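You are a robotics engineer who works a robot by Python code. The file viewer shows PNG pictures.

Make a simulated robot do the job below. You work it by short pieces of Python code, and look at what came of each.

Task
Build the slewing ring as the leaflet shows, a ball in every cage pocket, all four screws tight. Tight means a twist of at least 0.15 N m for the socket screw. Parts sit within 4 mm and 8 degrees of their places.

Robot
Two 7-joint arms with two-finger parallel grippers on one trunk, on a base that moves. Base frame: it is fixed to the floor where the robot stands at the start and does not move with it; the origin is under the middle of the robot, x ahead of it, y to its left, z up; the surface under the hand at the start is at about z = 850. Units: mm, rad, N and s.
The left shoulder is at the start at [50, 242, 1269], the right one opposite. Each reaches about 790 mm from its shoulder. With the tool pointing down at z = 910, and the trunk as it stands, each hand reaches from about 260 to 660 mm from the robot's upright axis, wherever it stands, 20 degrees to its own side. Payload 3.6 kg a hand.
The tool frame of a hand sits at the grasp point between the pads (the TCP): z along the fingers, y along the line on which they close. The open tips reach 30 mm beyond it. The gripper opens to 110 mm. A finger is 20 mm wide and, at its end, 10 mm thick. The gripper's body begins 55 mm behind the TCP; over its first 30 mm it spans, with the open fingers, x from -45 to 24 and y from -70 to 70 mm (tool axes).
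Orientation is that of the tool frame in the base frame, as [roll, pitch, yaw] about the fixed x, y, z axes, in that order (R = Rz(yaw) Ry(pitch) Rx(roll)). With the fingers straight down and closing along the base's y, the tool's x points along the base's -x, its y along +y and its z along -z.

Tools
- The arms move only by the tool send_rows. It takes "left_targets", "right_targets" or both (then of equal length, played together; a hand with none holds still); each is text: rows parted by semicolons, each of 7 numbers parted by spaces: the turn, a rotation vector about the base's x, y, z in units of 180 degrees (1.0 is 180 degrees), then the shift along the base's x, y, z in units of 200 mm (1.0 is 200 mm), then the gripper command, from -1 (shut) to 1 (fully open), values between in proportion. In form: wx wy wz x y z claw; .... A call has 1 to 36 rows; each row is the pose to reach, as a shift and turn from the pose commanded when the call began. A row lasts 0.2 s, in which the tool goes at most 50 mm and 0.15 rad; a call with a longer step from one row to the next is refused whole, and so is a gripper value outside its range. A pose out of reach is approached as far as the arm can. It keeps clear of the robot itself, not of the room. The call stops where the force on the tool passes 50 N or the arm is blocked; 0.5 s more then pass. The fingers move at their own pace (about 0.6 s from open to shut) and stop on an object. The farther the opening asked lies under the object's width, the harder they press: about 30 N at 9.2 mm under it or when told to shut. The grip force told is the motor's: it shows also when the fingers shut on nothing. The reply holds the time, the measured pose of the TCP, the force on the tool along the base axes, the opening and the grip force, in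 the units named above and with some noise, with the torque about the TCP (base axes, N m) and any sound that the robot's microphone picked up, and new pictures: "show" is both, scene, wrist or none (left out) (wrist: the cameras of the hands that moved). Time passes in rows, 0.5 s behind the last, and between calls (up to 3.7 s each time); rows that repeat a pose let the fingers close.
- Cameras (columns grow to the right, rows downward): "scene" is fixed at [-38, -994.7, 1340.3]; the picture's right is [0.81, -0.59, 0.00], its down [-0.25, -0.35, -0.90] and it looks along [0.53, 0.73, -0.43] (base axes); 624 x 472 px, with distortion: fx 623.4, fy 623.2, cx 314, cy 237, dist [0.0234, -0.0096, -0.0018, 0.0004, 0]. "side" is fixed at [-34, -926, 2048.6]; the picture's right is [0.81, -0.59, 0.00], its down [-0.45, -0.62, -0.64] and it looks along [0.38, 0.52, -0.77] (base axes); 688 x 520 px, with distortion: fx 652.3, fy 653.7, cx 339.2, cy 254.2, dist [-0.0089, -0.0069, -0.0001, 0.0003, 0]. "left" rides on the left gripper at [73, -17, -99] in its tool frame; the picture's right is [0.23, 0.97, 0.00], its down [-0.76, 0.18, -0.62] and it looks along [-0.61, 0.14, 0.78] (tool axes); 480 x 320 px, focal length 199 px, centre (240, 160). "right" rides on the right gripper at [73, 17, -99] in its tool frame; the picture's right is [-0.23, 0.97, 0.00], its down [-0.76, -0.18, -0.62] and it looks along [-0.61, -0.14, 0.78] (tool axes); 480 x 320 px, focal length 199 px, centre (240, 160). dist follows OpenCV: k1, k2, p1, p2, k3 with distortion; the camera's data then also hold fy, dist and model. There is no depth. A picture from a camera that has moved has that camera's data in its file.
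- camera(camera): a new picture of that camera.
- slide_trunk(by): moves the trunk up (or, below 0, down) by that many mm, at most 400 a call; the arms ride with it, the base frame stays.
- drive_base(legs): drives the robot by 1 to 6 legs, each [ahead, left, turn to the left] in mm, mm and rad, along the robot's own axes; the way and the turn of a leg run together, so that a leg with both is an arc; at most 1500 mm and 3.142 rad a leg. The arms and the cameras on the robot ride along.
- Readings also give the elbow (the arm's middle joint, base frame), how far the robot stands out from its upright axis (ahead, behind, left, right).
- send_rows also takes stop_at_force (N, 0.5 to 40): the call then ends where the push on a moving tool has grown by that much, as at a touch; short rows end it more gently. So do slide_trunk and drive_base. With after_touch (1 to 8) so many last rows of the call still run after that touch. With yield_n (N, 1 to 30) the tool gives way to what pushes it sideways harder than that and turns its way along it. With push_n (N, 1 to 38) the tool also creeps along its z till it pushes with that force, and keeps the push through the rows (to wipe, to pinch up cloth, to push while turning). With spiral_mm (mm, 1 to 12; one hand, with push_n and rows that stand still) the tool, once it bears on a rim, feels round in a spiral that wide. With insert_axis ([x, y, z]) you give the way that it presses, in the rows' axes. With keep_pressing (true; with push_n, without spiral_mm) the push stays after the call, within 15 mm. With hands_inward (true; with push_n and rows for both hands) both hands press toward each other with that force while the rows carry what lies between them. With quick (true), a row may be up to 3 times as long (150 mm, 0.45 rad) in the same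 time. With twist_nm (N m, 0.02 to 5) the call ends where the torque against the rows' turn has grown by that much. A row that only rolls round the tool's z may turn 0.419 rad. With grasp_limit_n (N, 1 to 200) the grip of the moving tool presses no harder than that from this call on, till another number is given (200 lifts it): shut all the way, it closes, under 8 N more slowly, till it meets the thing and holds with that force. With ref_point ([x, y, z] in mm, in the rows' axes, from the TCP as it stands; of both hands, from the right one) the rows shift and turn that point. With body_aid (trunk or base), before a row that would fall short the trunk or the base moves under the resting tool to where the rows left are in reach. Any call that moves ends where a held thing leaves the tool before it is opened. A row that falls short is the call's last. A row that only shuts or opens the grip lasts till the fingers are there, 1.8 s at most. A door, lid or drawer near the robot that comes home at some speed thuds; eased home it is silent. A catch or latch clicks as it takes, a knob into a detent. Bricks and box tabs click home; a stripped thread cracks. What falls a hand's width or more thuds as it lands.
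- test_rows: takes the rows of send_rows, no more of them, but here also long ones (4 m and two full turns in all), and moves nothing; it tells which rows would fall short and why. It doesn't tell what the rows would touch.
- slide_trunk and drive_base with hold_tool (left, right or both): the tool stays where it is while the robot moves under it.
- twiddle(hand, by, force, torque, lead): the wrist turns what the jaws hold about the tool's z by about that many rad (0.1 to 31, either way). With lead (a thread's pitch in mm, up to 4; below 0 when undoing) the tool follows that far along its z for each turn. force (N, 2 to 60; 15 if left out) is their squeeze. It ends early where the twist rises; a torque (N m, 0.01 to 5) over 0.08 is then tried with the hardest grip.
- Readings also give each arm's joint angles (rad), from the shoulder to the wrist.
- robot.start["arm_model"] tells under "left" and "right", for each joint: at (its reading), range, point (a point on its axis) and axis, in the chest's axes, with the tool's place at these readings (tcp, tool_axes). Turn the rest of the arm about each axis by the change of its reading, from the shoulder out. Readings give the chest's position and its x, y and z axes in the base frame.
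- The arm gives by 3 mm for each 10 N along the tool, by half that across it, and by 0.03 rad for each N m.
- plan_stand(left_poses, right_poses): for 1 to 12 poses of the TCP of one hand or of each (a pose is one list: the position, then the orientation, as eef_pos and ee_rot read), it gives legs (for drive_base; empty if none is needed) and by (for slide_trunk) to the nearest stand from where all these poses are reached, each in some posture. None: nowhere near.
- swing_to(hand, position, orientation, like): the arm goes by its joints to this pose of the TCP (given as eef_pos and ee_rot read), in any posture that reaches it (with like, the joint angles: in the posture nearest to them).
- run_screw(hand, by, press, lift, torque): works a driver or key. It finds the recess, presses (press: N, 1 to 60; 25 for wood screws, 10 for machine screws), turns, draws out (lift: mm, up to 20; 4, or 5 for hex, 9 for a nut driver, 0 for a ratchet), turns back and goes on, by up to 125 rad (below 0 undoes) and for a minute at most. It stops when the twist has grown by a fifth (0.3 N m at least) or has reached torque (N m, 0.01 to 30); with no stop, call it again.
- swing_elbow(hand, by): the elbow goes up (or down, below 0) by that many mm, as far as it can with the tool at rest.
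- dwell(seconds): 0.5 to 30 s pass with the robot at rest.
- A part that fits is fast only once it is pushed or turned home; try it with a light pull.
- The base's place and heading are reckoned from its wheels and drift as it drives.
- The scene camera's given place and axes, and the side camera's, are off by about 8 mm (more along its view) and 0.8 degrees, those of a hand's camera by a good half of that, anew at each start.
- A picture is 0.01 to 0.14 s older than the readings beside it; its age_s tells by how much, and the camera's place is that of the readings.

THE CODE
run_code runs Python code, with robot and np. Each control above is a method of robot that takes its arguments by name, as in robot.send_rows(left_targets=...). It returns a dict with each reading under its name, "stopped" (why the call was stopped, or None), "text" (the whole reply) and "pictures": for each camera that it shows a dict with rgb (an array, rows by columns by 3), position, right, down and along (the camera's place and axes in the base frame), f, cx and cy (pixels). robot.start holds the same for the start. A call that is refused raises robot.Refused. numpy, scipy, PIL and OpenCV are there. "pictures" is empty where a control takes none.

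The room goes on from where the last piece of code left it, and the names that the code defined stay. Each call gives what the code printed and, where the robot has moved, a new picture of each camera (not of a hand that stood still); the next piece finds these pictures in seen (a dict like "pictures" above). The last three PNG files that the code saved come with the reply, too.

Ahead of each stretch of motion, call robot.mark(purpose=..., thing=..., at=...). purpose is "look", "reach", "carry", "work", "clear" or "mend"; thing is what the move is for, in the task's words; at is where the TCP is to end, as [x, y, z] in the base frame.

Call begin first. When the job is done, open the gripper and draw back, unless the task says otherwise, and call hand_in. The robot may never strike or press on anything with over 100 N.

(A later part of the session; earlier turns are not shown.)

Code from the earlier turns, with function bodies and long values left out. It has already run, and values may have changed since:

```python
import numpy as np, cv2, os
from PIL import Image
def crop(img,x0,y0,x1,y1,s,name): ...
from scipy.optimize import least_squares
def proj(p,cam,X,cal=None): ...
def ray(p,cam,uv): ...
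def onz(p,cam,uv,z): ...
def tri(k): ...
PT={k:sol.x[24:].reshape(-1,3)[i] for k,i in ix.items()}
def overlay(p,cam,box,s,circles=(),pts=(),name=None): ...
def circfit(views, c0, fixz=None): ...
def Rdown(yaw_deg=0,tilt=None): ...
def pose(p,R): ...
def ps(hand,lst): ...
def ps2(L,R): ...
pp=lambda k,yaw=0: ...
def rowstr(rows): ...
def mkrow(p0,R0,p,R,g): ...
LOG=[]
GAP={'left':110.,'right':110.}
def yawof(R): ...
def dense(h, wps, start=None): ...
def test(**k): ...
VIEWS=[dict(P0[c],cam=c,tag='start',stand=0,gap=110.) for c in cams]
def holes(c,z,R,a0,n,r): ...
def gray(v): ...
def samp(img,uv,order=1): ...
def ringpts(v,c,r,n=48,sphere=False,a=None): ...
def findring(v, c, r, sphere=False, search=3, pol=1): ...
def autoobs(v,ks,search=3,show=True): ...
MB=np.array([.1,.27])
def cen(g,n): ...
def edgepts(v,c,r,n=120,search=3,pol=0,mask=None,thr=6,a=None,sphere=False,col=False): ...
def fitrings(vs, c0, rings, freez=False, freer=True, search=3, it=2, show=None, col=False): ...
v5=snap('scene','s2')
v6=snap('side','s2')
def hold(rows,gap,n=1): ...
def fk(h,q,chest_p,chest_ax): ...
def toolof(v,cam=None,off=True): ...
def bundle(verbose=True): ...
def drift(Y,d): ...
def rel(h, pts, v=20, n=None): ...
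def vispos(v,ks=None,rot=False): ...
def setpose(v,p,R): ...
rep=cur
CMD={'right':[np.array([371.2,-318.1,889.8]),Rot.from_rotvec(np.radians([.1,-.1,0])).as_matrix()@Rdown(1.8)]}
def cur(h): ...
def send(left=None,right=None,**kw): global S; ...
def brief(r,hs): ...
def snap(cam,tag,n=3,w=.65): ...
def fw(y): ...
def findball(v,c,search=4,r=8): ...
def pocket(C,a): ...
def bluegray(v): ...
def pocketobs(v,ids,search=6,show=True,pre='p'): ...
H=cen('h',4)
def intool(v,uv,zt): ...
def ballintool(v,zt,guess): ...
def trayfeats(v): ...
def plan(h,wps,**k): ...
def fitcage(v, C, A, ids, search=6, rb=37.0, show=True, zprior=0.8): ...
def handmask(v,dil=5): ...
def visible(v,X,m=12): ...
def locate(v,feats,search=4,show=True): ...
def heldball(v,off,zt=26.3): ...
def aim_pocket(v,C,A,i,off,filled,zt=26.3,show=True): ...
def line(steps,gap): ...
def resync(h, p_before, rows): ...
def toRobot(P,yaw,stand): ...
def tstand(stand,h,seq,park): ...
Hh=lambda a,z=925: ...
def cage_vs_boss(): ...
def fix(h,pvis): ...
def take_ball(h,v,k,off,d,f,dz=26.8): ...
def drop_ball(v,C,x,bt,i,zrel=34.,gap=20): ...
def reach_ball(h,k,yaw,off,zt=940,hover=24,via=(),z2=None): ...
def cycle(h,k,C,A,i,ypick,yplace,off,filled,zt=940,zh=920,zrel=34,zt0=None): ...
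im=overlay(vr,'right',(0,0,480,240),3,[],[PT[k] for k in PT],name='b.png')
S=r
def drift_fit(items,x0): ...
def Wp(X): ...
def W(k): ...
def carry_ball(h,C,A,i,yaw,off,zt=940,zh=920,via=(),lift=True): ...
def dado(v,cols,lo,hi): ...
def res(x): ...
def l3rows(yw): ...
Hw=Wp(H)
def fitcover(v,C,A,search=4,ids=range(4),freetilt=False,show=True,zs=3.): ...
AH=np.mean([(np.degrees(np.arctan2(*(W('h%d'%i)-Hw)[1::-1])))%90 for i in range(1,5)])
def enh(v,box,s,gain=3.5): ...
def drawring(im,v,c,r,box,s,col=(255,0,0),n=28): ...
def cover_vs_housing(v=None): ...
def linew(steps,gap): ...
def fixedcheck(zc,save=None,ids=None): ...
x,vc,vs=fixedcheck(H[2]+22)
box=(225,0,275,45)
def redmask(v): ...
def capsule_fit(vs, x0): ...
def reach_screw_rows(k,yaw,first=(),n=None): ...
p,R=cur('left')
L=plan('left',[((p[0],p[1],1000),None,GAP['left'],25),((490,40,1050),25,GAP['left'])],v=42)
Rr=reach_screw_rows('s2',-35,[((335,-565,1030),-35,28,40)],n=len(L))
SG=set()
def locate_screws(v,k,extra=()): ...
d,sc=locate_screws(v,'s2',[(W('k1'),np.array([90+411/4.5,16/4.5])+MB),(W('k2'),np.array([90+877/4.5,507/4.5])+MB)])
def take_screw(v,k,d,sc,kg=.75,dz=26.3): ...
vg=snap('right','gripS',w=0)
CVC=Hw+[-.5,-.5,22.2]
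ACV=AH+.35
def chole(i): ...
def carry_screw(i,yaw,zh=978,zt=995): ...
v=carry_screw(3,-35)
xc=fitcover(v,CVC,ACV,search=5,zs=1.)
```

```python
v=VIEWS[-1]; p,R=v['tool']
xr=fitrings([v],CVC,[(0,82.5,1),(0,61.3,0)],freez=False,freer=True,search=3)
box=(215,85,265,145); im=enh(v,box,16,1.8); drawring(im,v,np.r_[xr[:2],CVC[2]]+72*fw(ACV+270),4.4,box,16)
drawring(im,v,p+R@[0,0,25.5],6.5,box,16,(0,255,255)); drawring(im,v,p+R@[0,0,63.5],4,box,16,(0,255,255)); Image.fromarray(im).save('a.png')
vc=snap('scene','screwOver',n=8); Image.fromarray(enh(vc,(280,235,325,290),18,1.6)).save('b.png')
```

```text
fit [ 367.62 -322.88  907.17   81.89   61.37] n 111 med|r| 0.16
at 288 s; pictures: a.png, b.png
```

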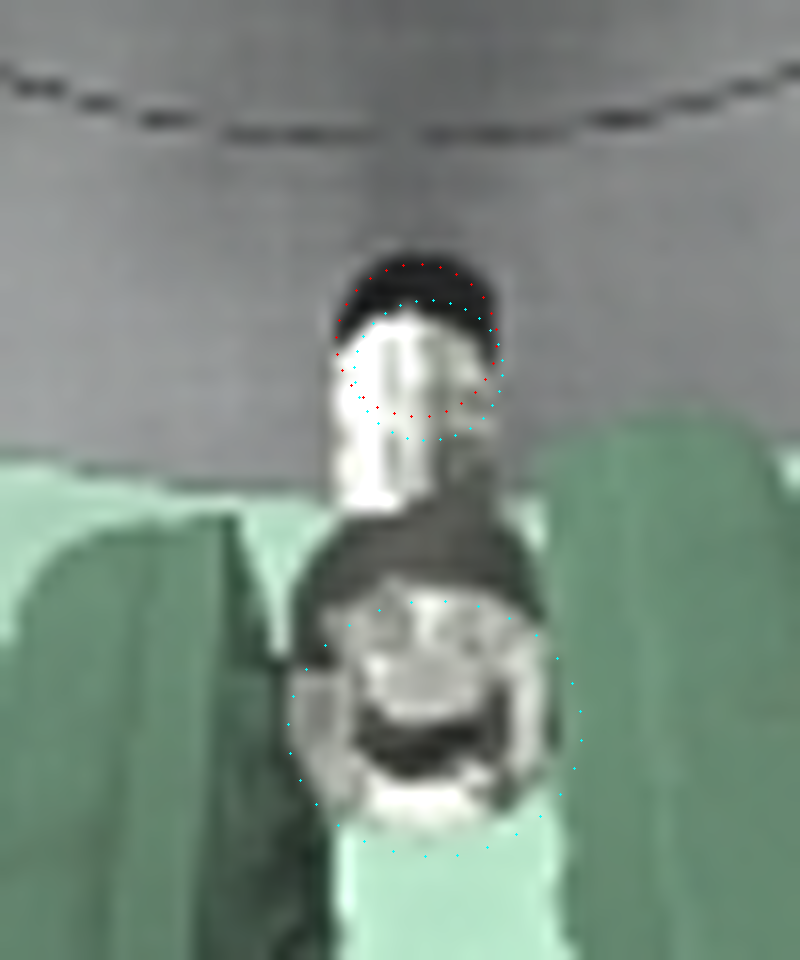

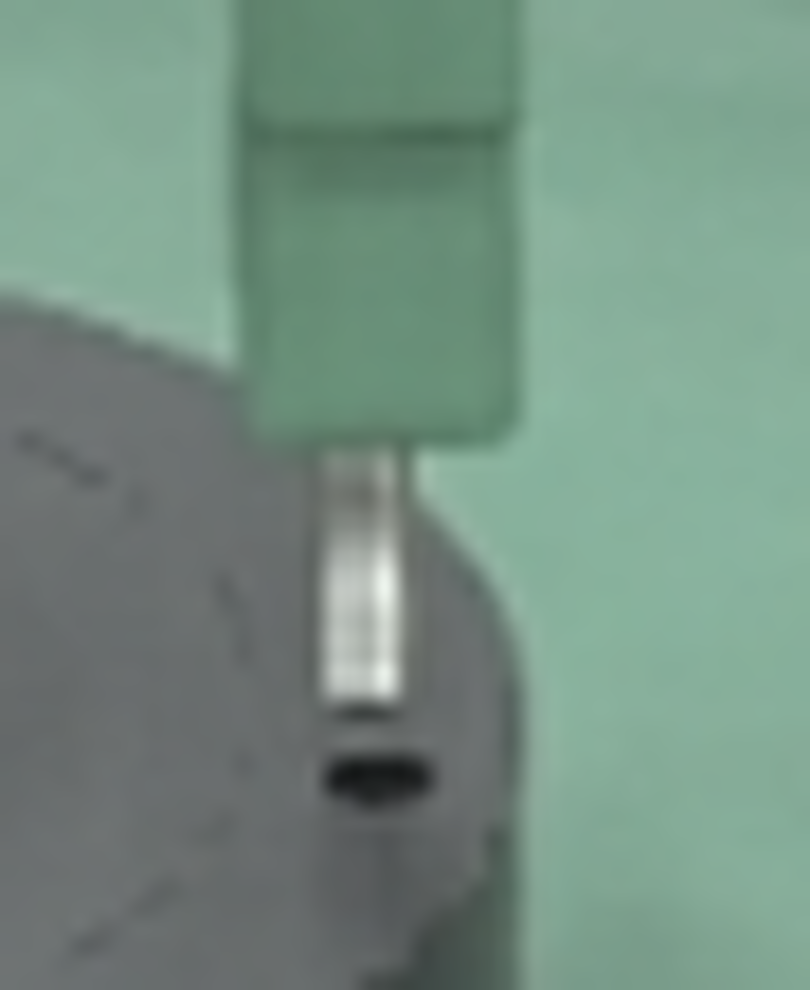

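```python
def tool2w(df,dy):
    R=cur('right')[1]; return -R[:,0]*df+R[:,1]*dy
def feed(c,zs,f=3):
    p0=cur('right')[0]; z0=rep('right')[0][2]
    r=send(right=line([(c[0],c[1],z) for z in zs],0),stop_at_force=f)
    z1=rep('right')[0][2]
    if r['stopped']: CMD['right'][0][2]=p0[2]+(z1-z0)
    print('sank',z0-z1,'z',z1); return r,z1
def look(box=(215,85,265,145),sbox=(280,235,325,290)):
    v=snap('right','screw',w=0,n=5); vc=snap('scene','screw',n=6)
    a=enh(v,box,12,1.8); b=enh(vc,sbox,13,1.6); hh=max(len(a),len(b)); o=np.zeros((hh,a.shape[1]+b.shape[1],3),np.uint8); o[:len(a),:a.shape[1]]=a; o[:len(b),a.shape[1]:]=b
    Image.fromarray(o).save('a.png'); return v,vc
c=tool2w(1.3,.3)
r,z=feed(c,[-2,-4.5,-7,-9,-11,-13],3)
v,vc=look()
```

```text
right t=289.5 cmd [ 419.28 -375.83  965.  ] yaw -35.0 | rep-cmd [-0.26 -1.71 -1.56] [-0.11 -0.03  0.12] gap 11.7 grip 29.4 F [-0.2, -0.3, 0.6] M [0.04, -0.01, 0.0] q [0.977, 0.253, -0.948, 1.503, 1.742, -2.368, 1.819]
sank 11.684911356469684 z 963.4372709910242
at 289 s; pictures: scene, right, side, a.png
```

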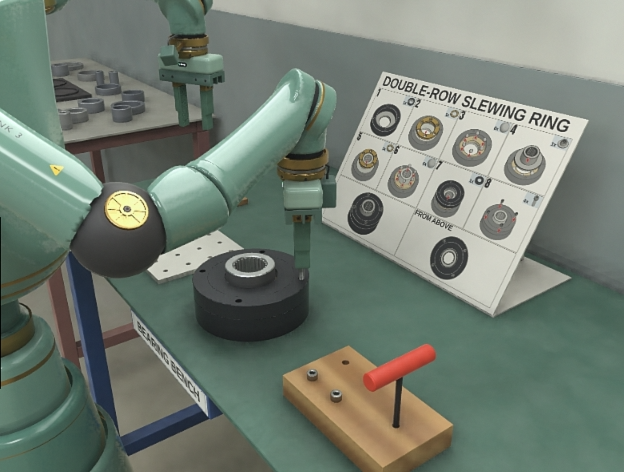

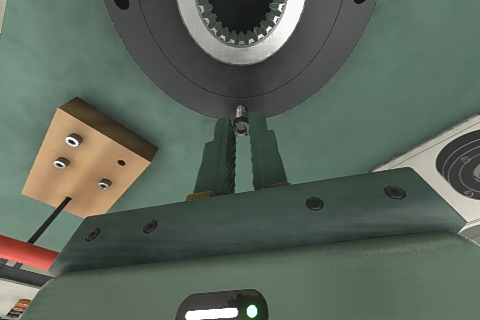

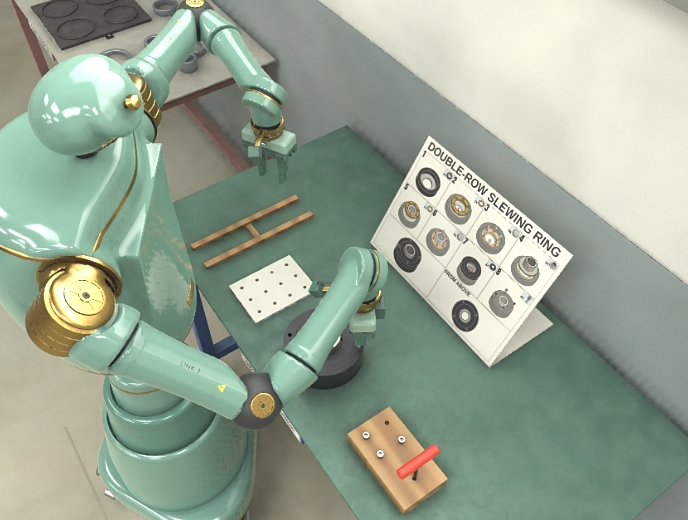

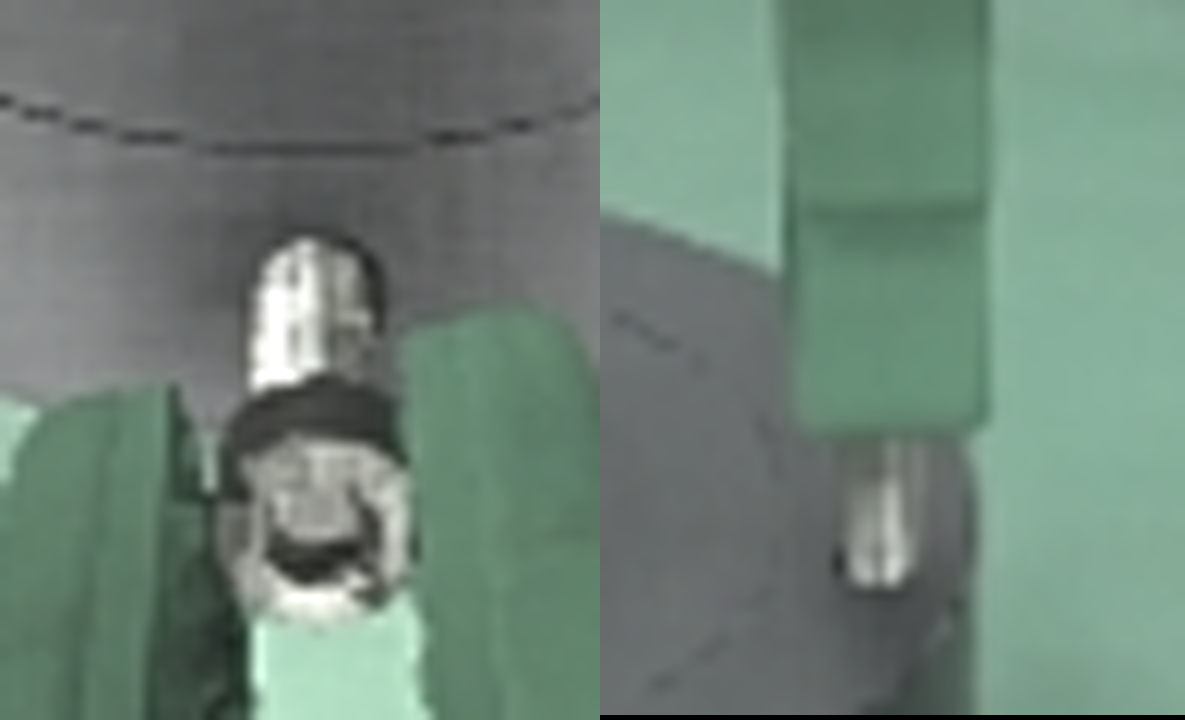

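```python
r,z=feed(tool2w(-.2,.3),[-3,-7,-11,-14,-16.5,-18.5,-20.5,-22],4)
v,vc=look()
```

```text
right t=291.4 cmd [ 419.29 -375.47  943.  ] yaw -35.0 | rep-cmd [-0.59  0.02  2.82] [-0.01 -0.12  0.15] gap 11.7 grip 30.1 F [-0.1, 2.0, -0.9] M [0.08, 0.0, 0.0] q [0.941, 0.243, -0.941, 1.478, 1.669, -2.318, 1.759]
STOPPED stopped in row 7 (right hand): the force on the tool changed by as much as was asked; the commanded pose now lies on the row's line, as far along as the tool got
sank 17.61880972791846 z 945.8184612631057
at 291 s; pictures: scene, right, side, a.png
```

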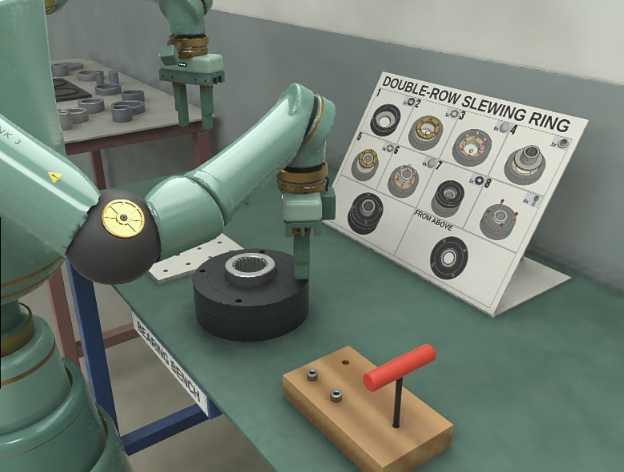

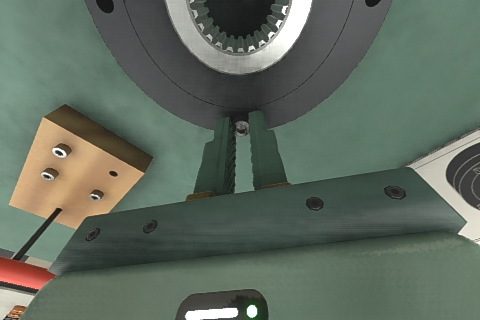

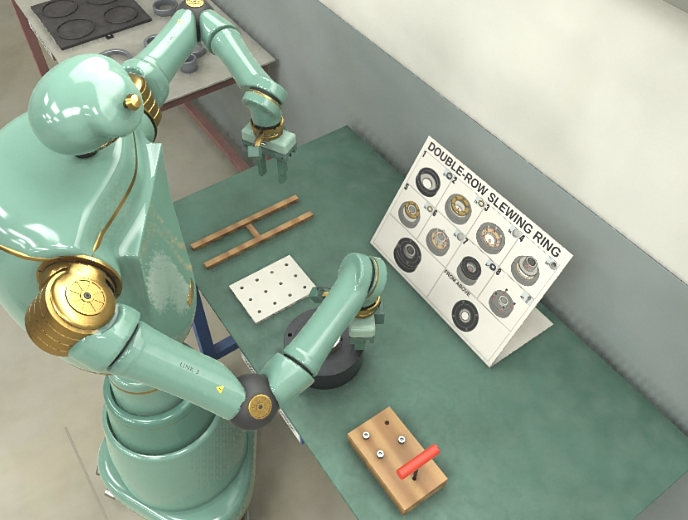

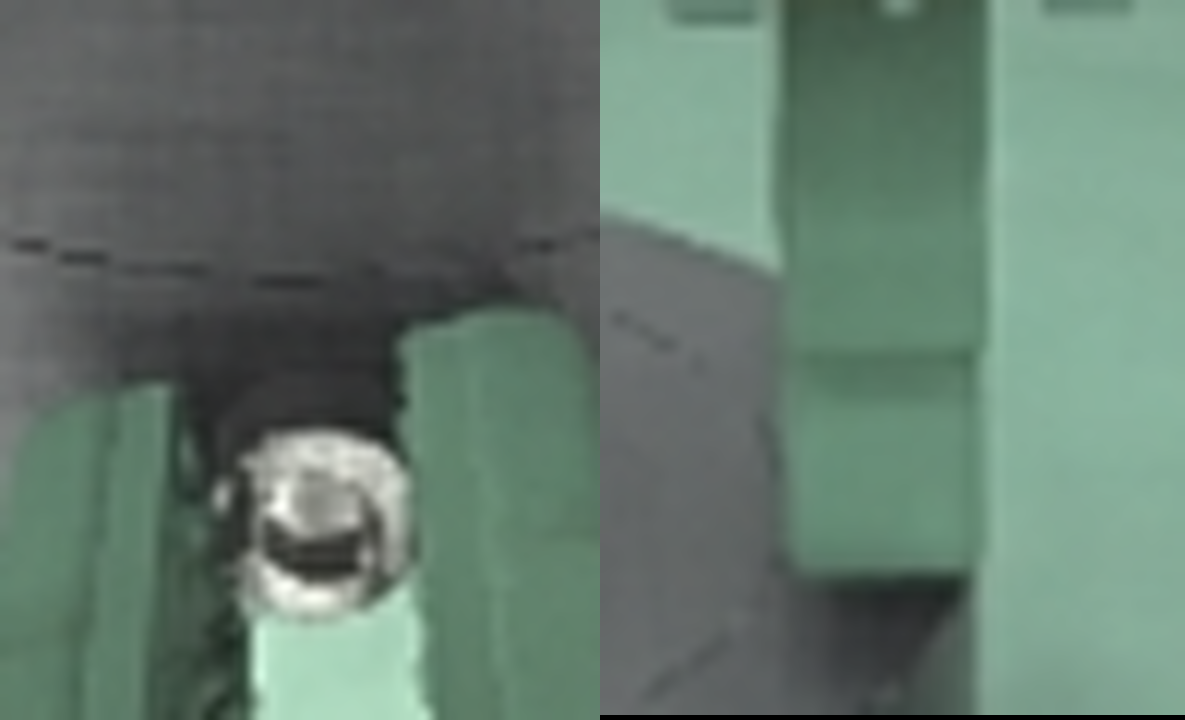

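```python
def sync(r,h='right'):
    global S
    S=r; LOG.append(r); p,R=rep(h); CMD[h]=[p,R]; GAP[h]=r[h+'_finger_gap']
    print(r['text'] if len(r['text'])<0 else '\n'.join(l for l in r['text'].split('\n') if not l.startswith(('left','trunk','robot x','stands','chest')))); print('pos',p,'yaw %.1f'%yawof(R),'tilt',np.degrees(R[:2,2]))
t=chole(3); robot.mark(purpose="work",thing="socket screw",at=[float(t[0]),float(t[1]),944.])
c=tool2w(-1.2,.2)
send(right=line([(0,0,0)],20)+line([(c[0],c[1],0)],20))
v0=snap('right','loose',w=0); vc0=snap('scene','loose',n=6)
r=robot.twiddle(hand='right',by=6.3,force=12,lead=1.25); sync(r)
v,vc=look()
```

```text
right t=292.7 cmd [ 418.42 -374.62  947.38] yaw -35.0 | rep-cmd [-0.05 -1.22 -0.24] [-0.28 -0.41  0.12] gap 20.1 grip 0.1 F [0.5, 0.3, 0.3] M [0.01, -0.03, -0.02] q [0.941, 0.244, -0.941, 1.487, 1.662, -2.314, 1.761]
clock: 316.4
right_eef_pos: [418.6, -376.5, 943.9]
right_ee_rot: [3.138, 0.009, 2.514]
right_wrist_force: [0.2, 0.0, 0.4]
right_mean force: [0.25, 0.0, -0.43]
right_moment: [-0.01, 0.03, -0.01]
right_finger_gap: 21.0
right_grasp_force: 0.1
right_joint angles: [1.223, 0.367, -1.384, 1.492, 1.77, -1.892, 1.716]
right_elbow: [148.4, -485.5, 1149.7]
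fingers rolled: 6.301
strokes: 3
pos [ 416.55 -374.61  945.07] yaw -35.9 tilt [ 0.38 -0.24]
at 316 s; pictures: scene, right, side, a.png
```

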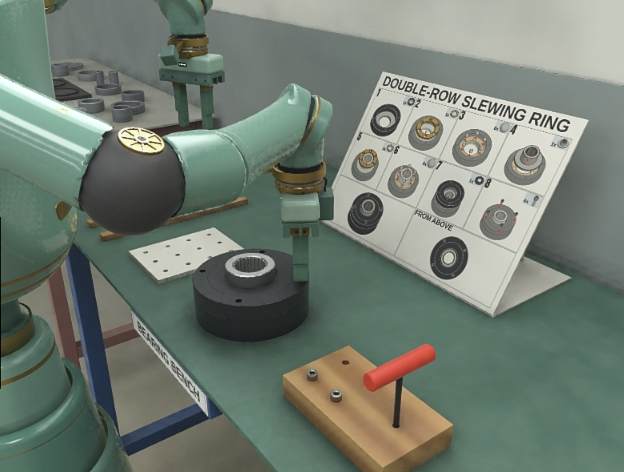

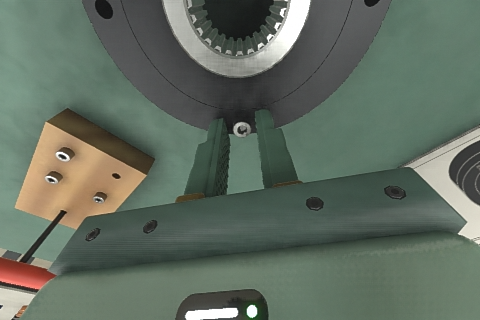

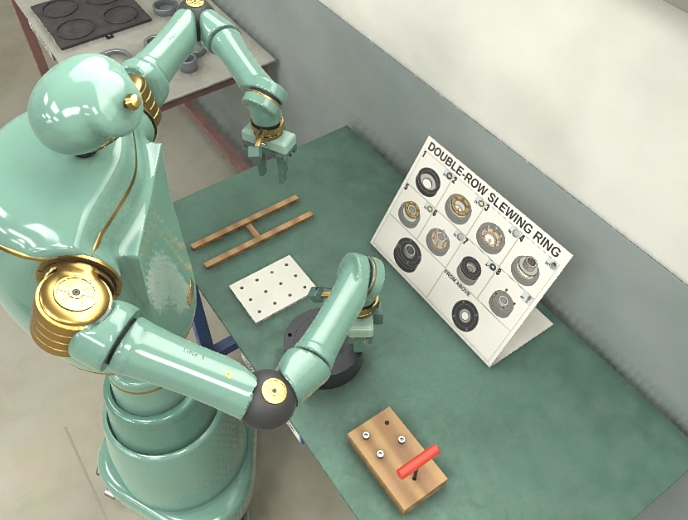

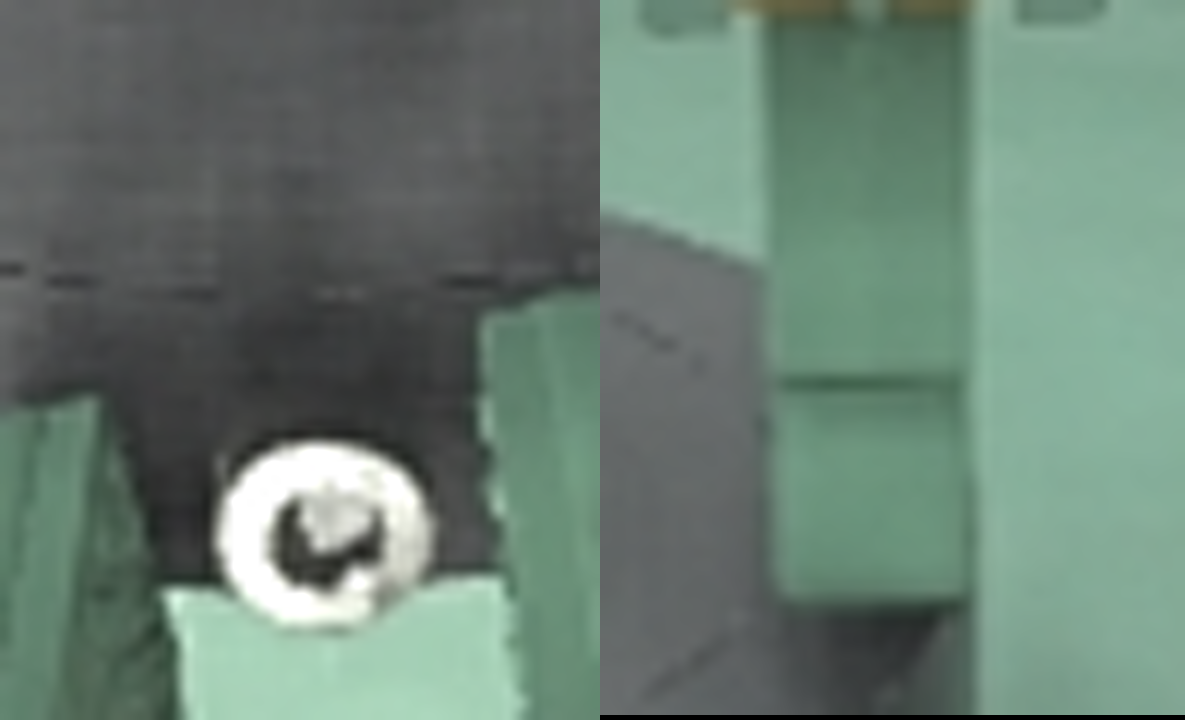

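```python
def coverpose(v,search=4,show=False):
    # shift of the cover in this view, from its rims and any open holes
    x=fitrings([v],CVC,[(0,81.9,1),(0,61.35,0)],freez=True,freer=False,search=search,it=3); return x[:3]
def head_in(v,C,i,zguess):
    hl=C+72*fw(ACV+90*i); best=None
    uv,xx,s=findring(v,hl+[0,0,zguess],6.4,False,5,pol=-1)
    t,dr=ray(v,v['cam'],uv); k=((hl-t)[:2]@dr[:2])/(dr[:2]@dr[:2]); P=t+k*dr
    print('head height over cover %.2f'%(P[2]-C[2]),'side',P[:2]-hl[:2],xx,round(s,1)); return P[2]-C[2]
for w in (v0,v):
    C=coverpose(w); head_in(w,C,3,12)
    C=fitrings([w],CVC,[(0,81.9,1),(0,61.35,0)],freez=False,freer=False,search=3,it=3)[:3]; head_in(w,C,3,12)
x,vc,vs=fixedcheck(H[2]+22.3)
Image.fromarray(np.hstack([enh(w,(215,100,265,145),12,1.5) for w in (v0,v)])).save('a.png')
```

```text
fit [ 367.68 -323.2   909.04   81.9    61.35] n 104 med|r| 0.24
head height over cover 10.36 side [0.41 0.38] [ 0.77 -1.17  0.96] 8.2
fit [ 368.69 -324.07  907.17   81.9    61.35] n 95 med|r| 0.4
head height over cover 9.90 side [0.31 0.29] [ 0.57 -1.47  0.98] 8.2
fit [ 367.18 -323.2   907.83   81.9    61.35] n 101 med|r| 0.21
head height over cover 9.19 side [0.53 0.49] [ 0.98 -2.05  0.96] 7.4
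fit [ 367.34 -323.6   907.17   81.9    61.35] n 100 med|r| 0.25
head height over cover 9.17 side [0.65 0.59] [ 1.19 -2.06  0.97] 7.4
scene 0 [-0.64  0.36  0.99] 6.5 | scene 1 [0.04 0.32 0.86] 6.3 | scene 2 [0.78 0.03 0.98] 6.2 | scene 3 [-1.46 -4.9   1.19] 0.8 | side 0 [-2.41 -1.2   0.78] 1.3 | side 1 [0.18 0.44 0.99] 7.7 | side 2 [-1.15 -3.73  0.9 ] 1.0 | side 3 [0.19 1.66 1.05] 1.8 | 
 fixed cams: off [ 0.15 -0.14] z 905.66 angle 44.18 res [ 0.19 -0.33 -0.09  0.05  0.04  0.1  -0.18 -0.04 -0.01]
at 316 s; pictures: a.png
```

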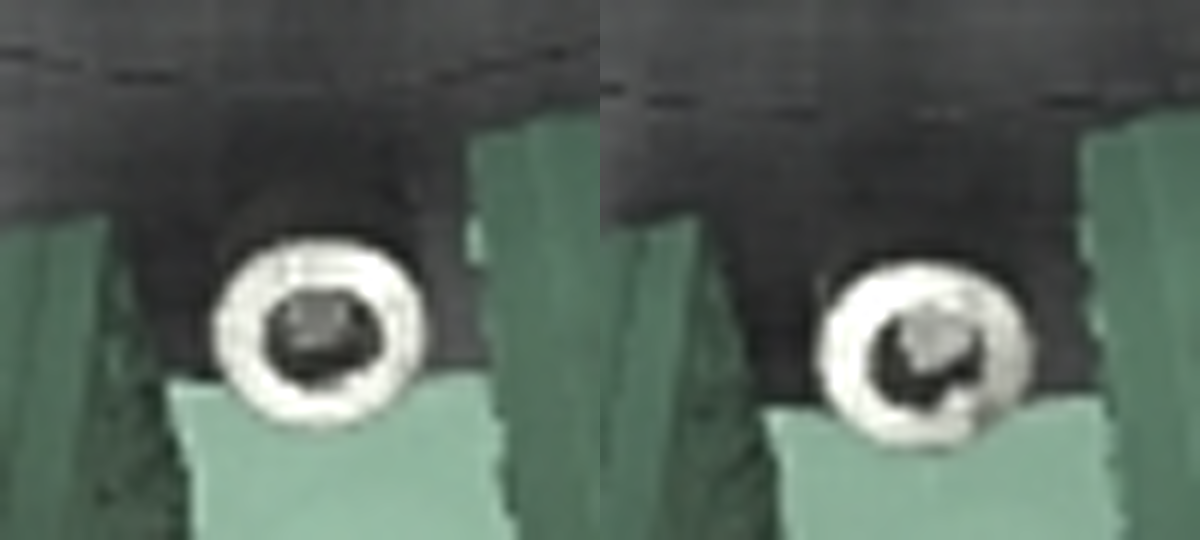

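```python
p,R=cur('right')
rows=reach_screw_rows('s1',-35,[((p[0],p[1],985),None,GAP['right'],20)]); print(test(right=rows)); send(right=rows)
vS=snap('right','overS1',w=.3,n=4); dS,sc=locate_screws(vS,'s1')
vc=snap('scene','cv',n=12); vs=snap('side','cv',n=12)
HK=['h2','h1','h4','h3']
def holediff(w,ref,i,zc):
    X=PT[HK[i]]; u0,x0,s0=findring(ref,X,4.35,False,2,pol=1); u1,x1,s1=findring(w,X+[0,0,zc],4.4,False,2,pol=1)
    e=onz(w,w['cam'],u1,X[2]+zc)-onz(ref,w['cam'],u0,X[2]); a=43.45+90*i; rt=np.array(w['right'])
    print(w['cam'],i,'diff',e[:2],'radial %.2f tang %.2f'%(e@fw(a),e@fw(a+90)),'across view %.2f'%(e@rt),round(s0,1),round(s1,1),round(x1[2],2))
for i in range(3): holediff(vc,v5,i,22.3)
for i in range(3): holediff(vs,v6,i,22.3)
Image.fromarray(enh(vc,(185,235,325,345),7,1.6)).save('a.png'); crop(vs['rgb'],275,295,375,395,8,'b.png')
```

```text
every row is in reach
right t=318.7 cmd [ 316.34 -530.6   932.64] yaw -35.0 | rep-cmd [-0.61 -1.08  0.74] [0.05 0.2  0.13] gap 28.3 grip 0.0 F [0.1, -0.2, -0.6] M [0.0, -0.01, -0.02] q [1.121, 0.782, -1.255, 1.569, 1.772, -1.813, 1.311]
s1 [-1.66 -0.82  0.97] 10.1 | s4 [-1.45 -1.15  0.91] 9.0 | 
 shift [1.22 0.68 1.01] res [-0.1 -0.1  0.1  0.2] screw [ 0.1  -0.05  0.  ]
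scene 0 diff [-1.14 -0.56] radial -1.21 tang 0.38 across view -0.59 6.0 6.5 0.99
scene 1 diff [-0.46 -0.82] radial -0.28 tang 0.90 across view 0.12 6.4 6.5 0.86
scene 2 diff [ 0.66 -0.56] radial -0.09 tang 0.86 across view 0.86 6.8 6.6 0.98
side 0 diff [-0.47 -0.08] radial -0.40 tang 0.26 across view -0.33 7.7 7.4 0.9
side 1 diff [-0.43 -0.96] radial -0.40 tang 0.98 across view 0.22 7.4 7.8 0.99
side 2 diff [-0.04 -1.37] radial 0.97 tang 0.97 across view 0.78 7.7 7.6 0.93
at 319 s; pictures: scene, right, side, a.png, b.png
```

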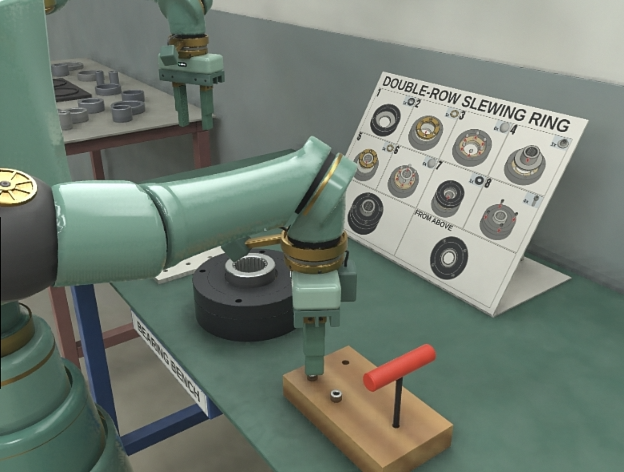

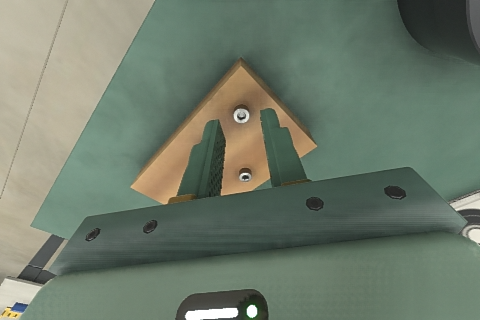

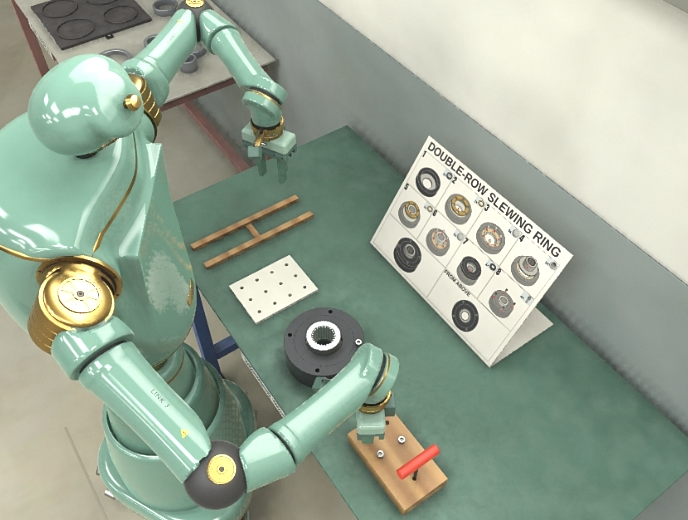

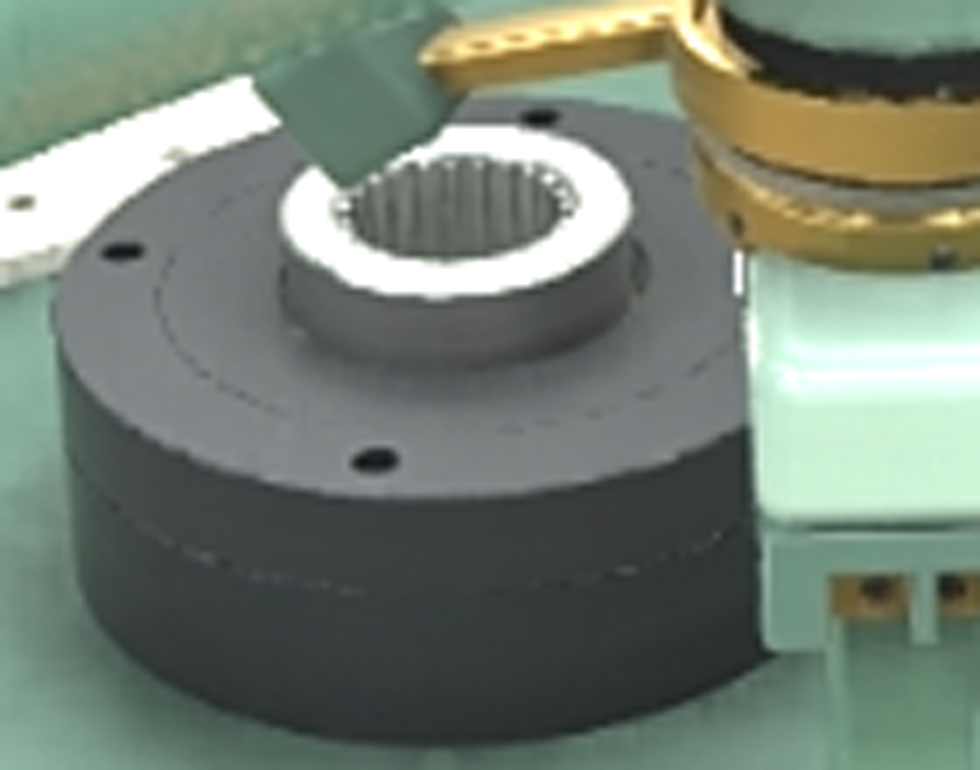

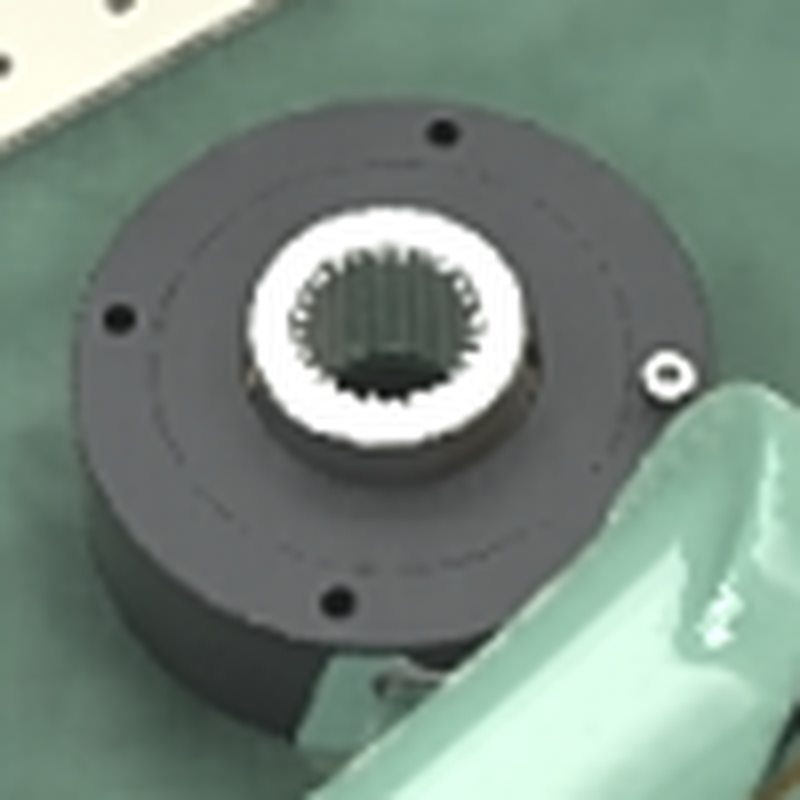

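```python
HOFF={0:(-.6,-.2),1:(-.45,-.9),2:(.2,-1.),3:(.1,-.3)}
def headz_fixed(w,i,z0=11.):
    X=PT[HK[i]]+[HOFF[i][0]*.5,HOFF[i][1]*.5,22.3]
    uv,xx,s=findring(w,X+[0,0,z0],6.3,False,3,pol=-1)
    zs=np.arange(0,25,.05); P=proj(w,w['cam'],X+zs[:,None]*[0,0,1]); j=np.linalg.norm(P-uv,axis=1).argmin()
    print(w['cam'],i,'head top over cover %.2f'%zs[j],'miss %.2f'%np.linalg.norm(P[j]-uv),xx,round(s,1)); return zs[j]
headz_fixed(vs,3)
CVC=Hw+[-.15,-.6,22.3]; ACV=AH+.5
ok=take_screw(vS,'s1',dS,sc,dz=26.0)
if ok:
    v=carry_screw(0,-35,zh=974)
    v,vc=look(sbox=(240,205,285,260)); print(proj(vc,'scene',PT['h2']+[-.6,-.2,22.3]))
```

```text
side 3 head top over cover 12.40 miss 0.04 [ 0.06 -0.37  1.05] 11.3
shift [ -0.49   0.01 -21.44]
right t=320.2 cmd [ 316.44 -530.65  912.34] yaw -35.0 | rep-cmd [ 0.96 -1.21 -1.83] [-0.02  0.35  0.17] gap 12.3 grip 29.8 F [-0.4, 0.0, 0.3] M [0.01, 0.02, -0.04] q [1.084, 0.764, -1.257, 1.531, 1.719, -1.765, 1.271]
right t=323.7 cmd [ 421.49 -273.52  974.  ] yaw -35.0 | rep-cmd [ 0.3   0.55 -0.05] [0.11 0.28 0.23] gap 12.3 grip 30.4 F [1.2, 0.1, -0.9] M [0.0, -0.01, 0.0] q [1.306, 0.192, -1.47, 1.573, 1.874, -1.96, 1.998]
[262.18 251.96]
at 324 s; pictures: scene, right, side, a.png
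```

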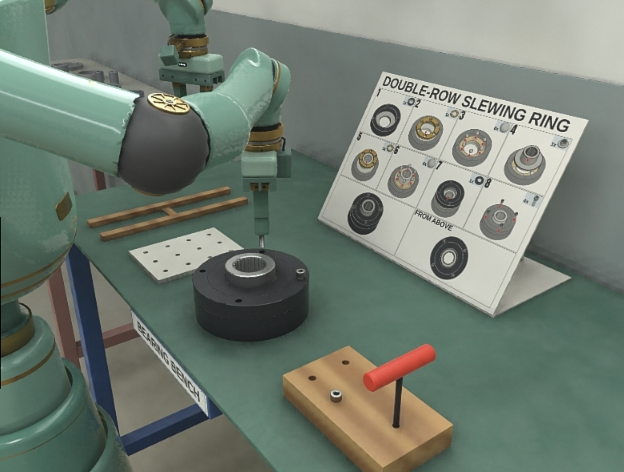

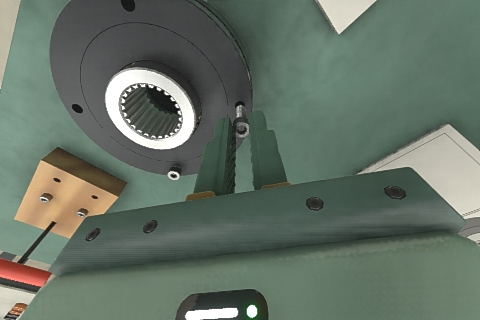

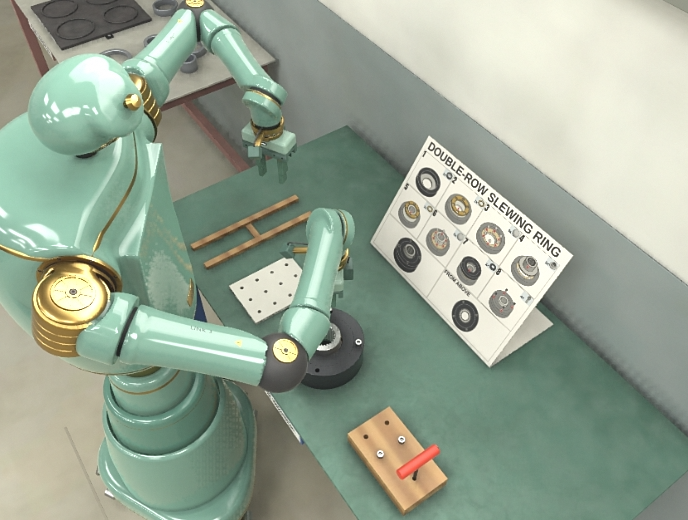

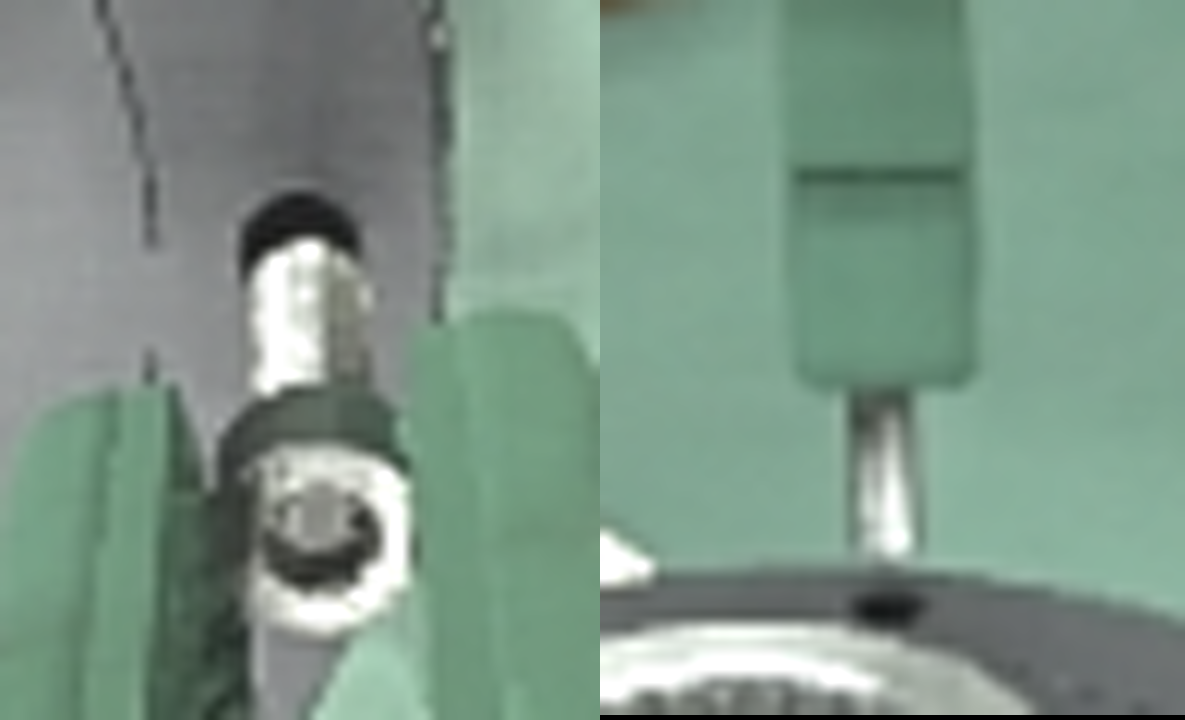

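```python
print(cur('right'))
```

```text
(array([ 421.49, -273.52,  974.  ]), array([[-0.82,  0.57, -0.  ],
       [ 0.57,  0.82,  0.  ],
       [-0.  ,  0.  , -1.  ]]))
at 324 s; pictures: none, as the robot has not moved
```

```python
t=chole(0); robot.mark(purpose="carry",thing="socket screw",at=[float(t[0]),float(t[1]),945.])
r,z=feed(tool2w(0.1,-0.6),[-2,-4.5,-7,-9,-11,-13],3)
v,vc=look(sbox=(240,205,285,260))
```

```text
right t=325.4 cmd [ 421.23 -274.07  961.  ] yaw -35.0 | rep-cmd [ 0.24 -0.86 -2.22] [0.05 0.43 0.17] gap 12.3 grip 30.0 F [0.0, 0.0, 0.3] M [-0.01, 0.02, 0.01] q [1.276, 0.192, -1.475, 1.553, 1.834, -1.936, 1.97]
sank 15.170082948723802 z 958.7787703171327
at 325 s; pictures: scene, right, side, a.png
```

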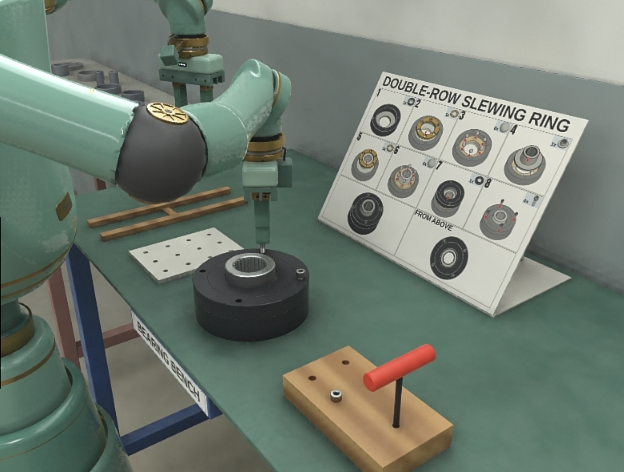

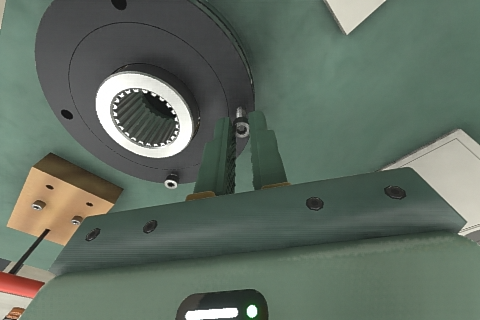

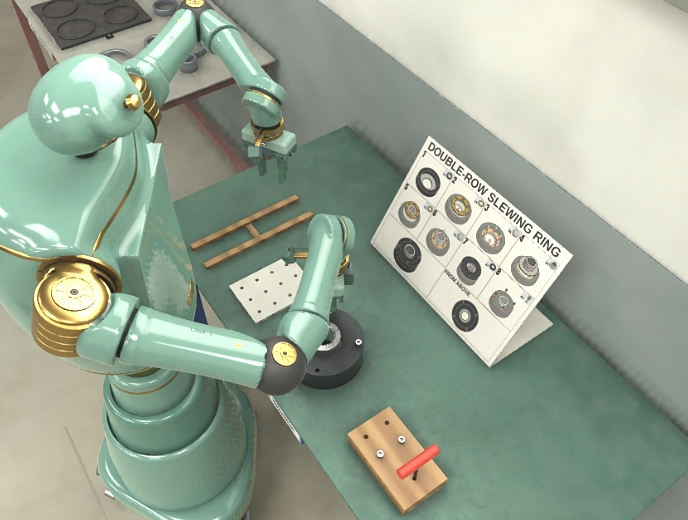

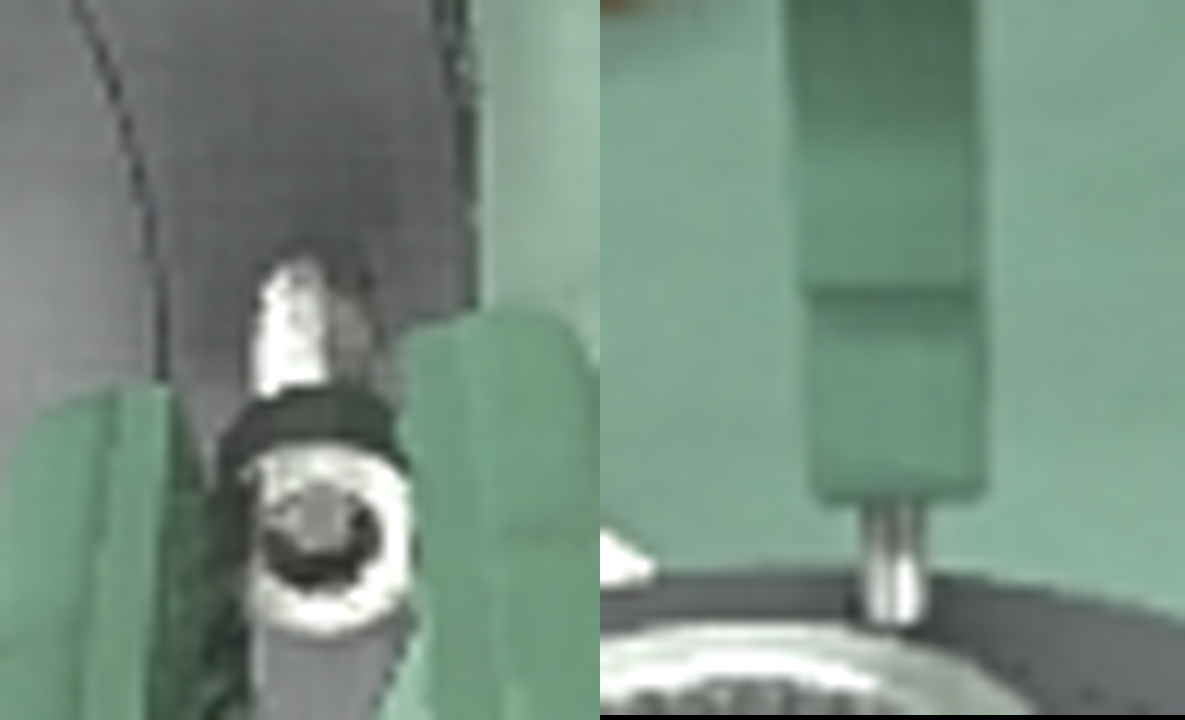

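```python
r,z=feed((0.3,0.3),[-3,-6.5,-9.5,-12,-14,-16,-17.5,-19],4)
print(r['stopped'])
v,vc=look(sbox=(240,205,285,260))
```

```text
right t=327.3 cmd [ 421.53 -273.77  942.  ] yaw -35.0 | rep-cmd [1.54 0.52 1.9 ] [-0.04  0.28  0.1 ] gap 12.3 grip 29.8 F [1.0, -1.7, -1.1] M [0.0, -0.01, 0.0] q [1.246, 0.185, -1.482, 1.534, 1.789, -1.909, 1.948]
STOPPED stopped in row 7 (right hand): the force on the tool changed by as much as was asked; the commanded pose now lies on the row's line, as far along as the tool got
sank 14.879085740250616 z 943.8996845768821
stopped in row 7 (right hand): the force on the tool changed by as much as was asked; the commanded pose now lies on the row's line, as far along as the tool got
at 327 s; pictures: scene, right, side, a.png
```

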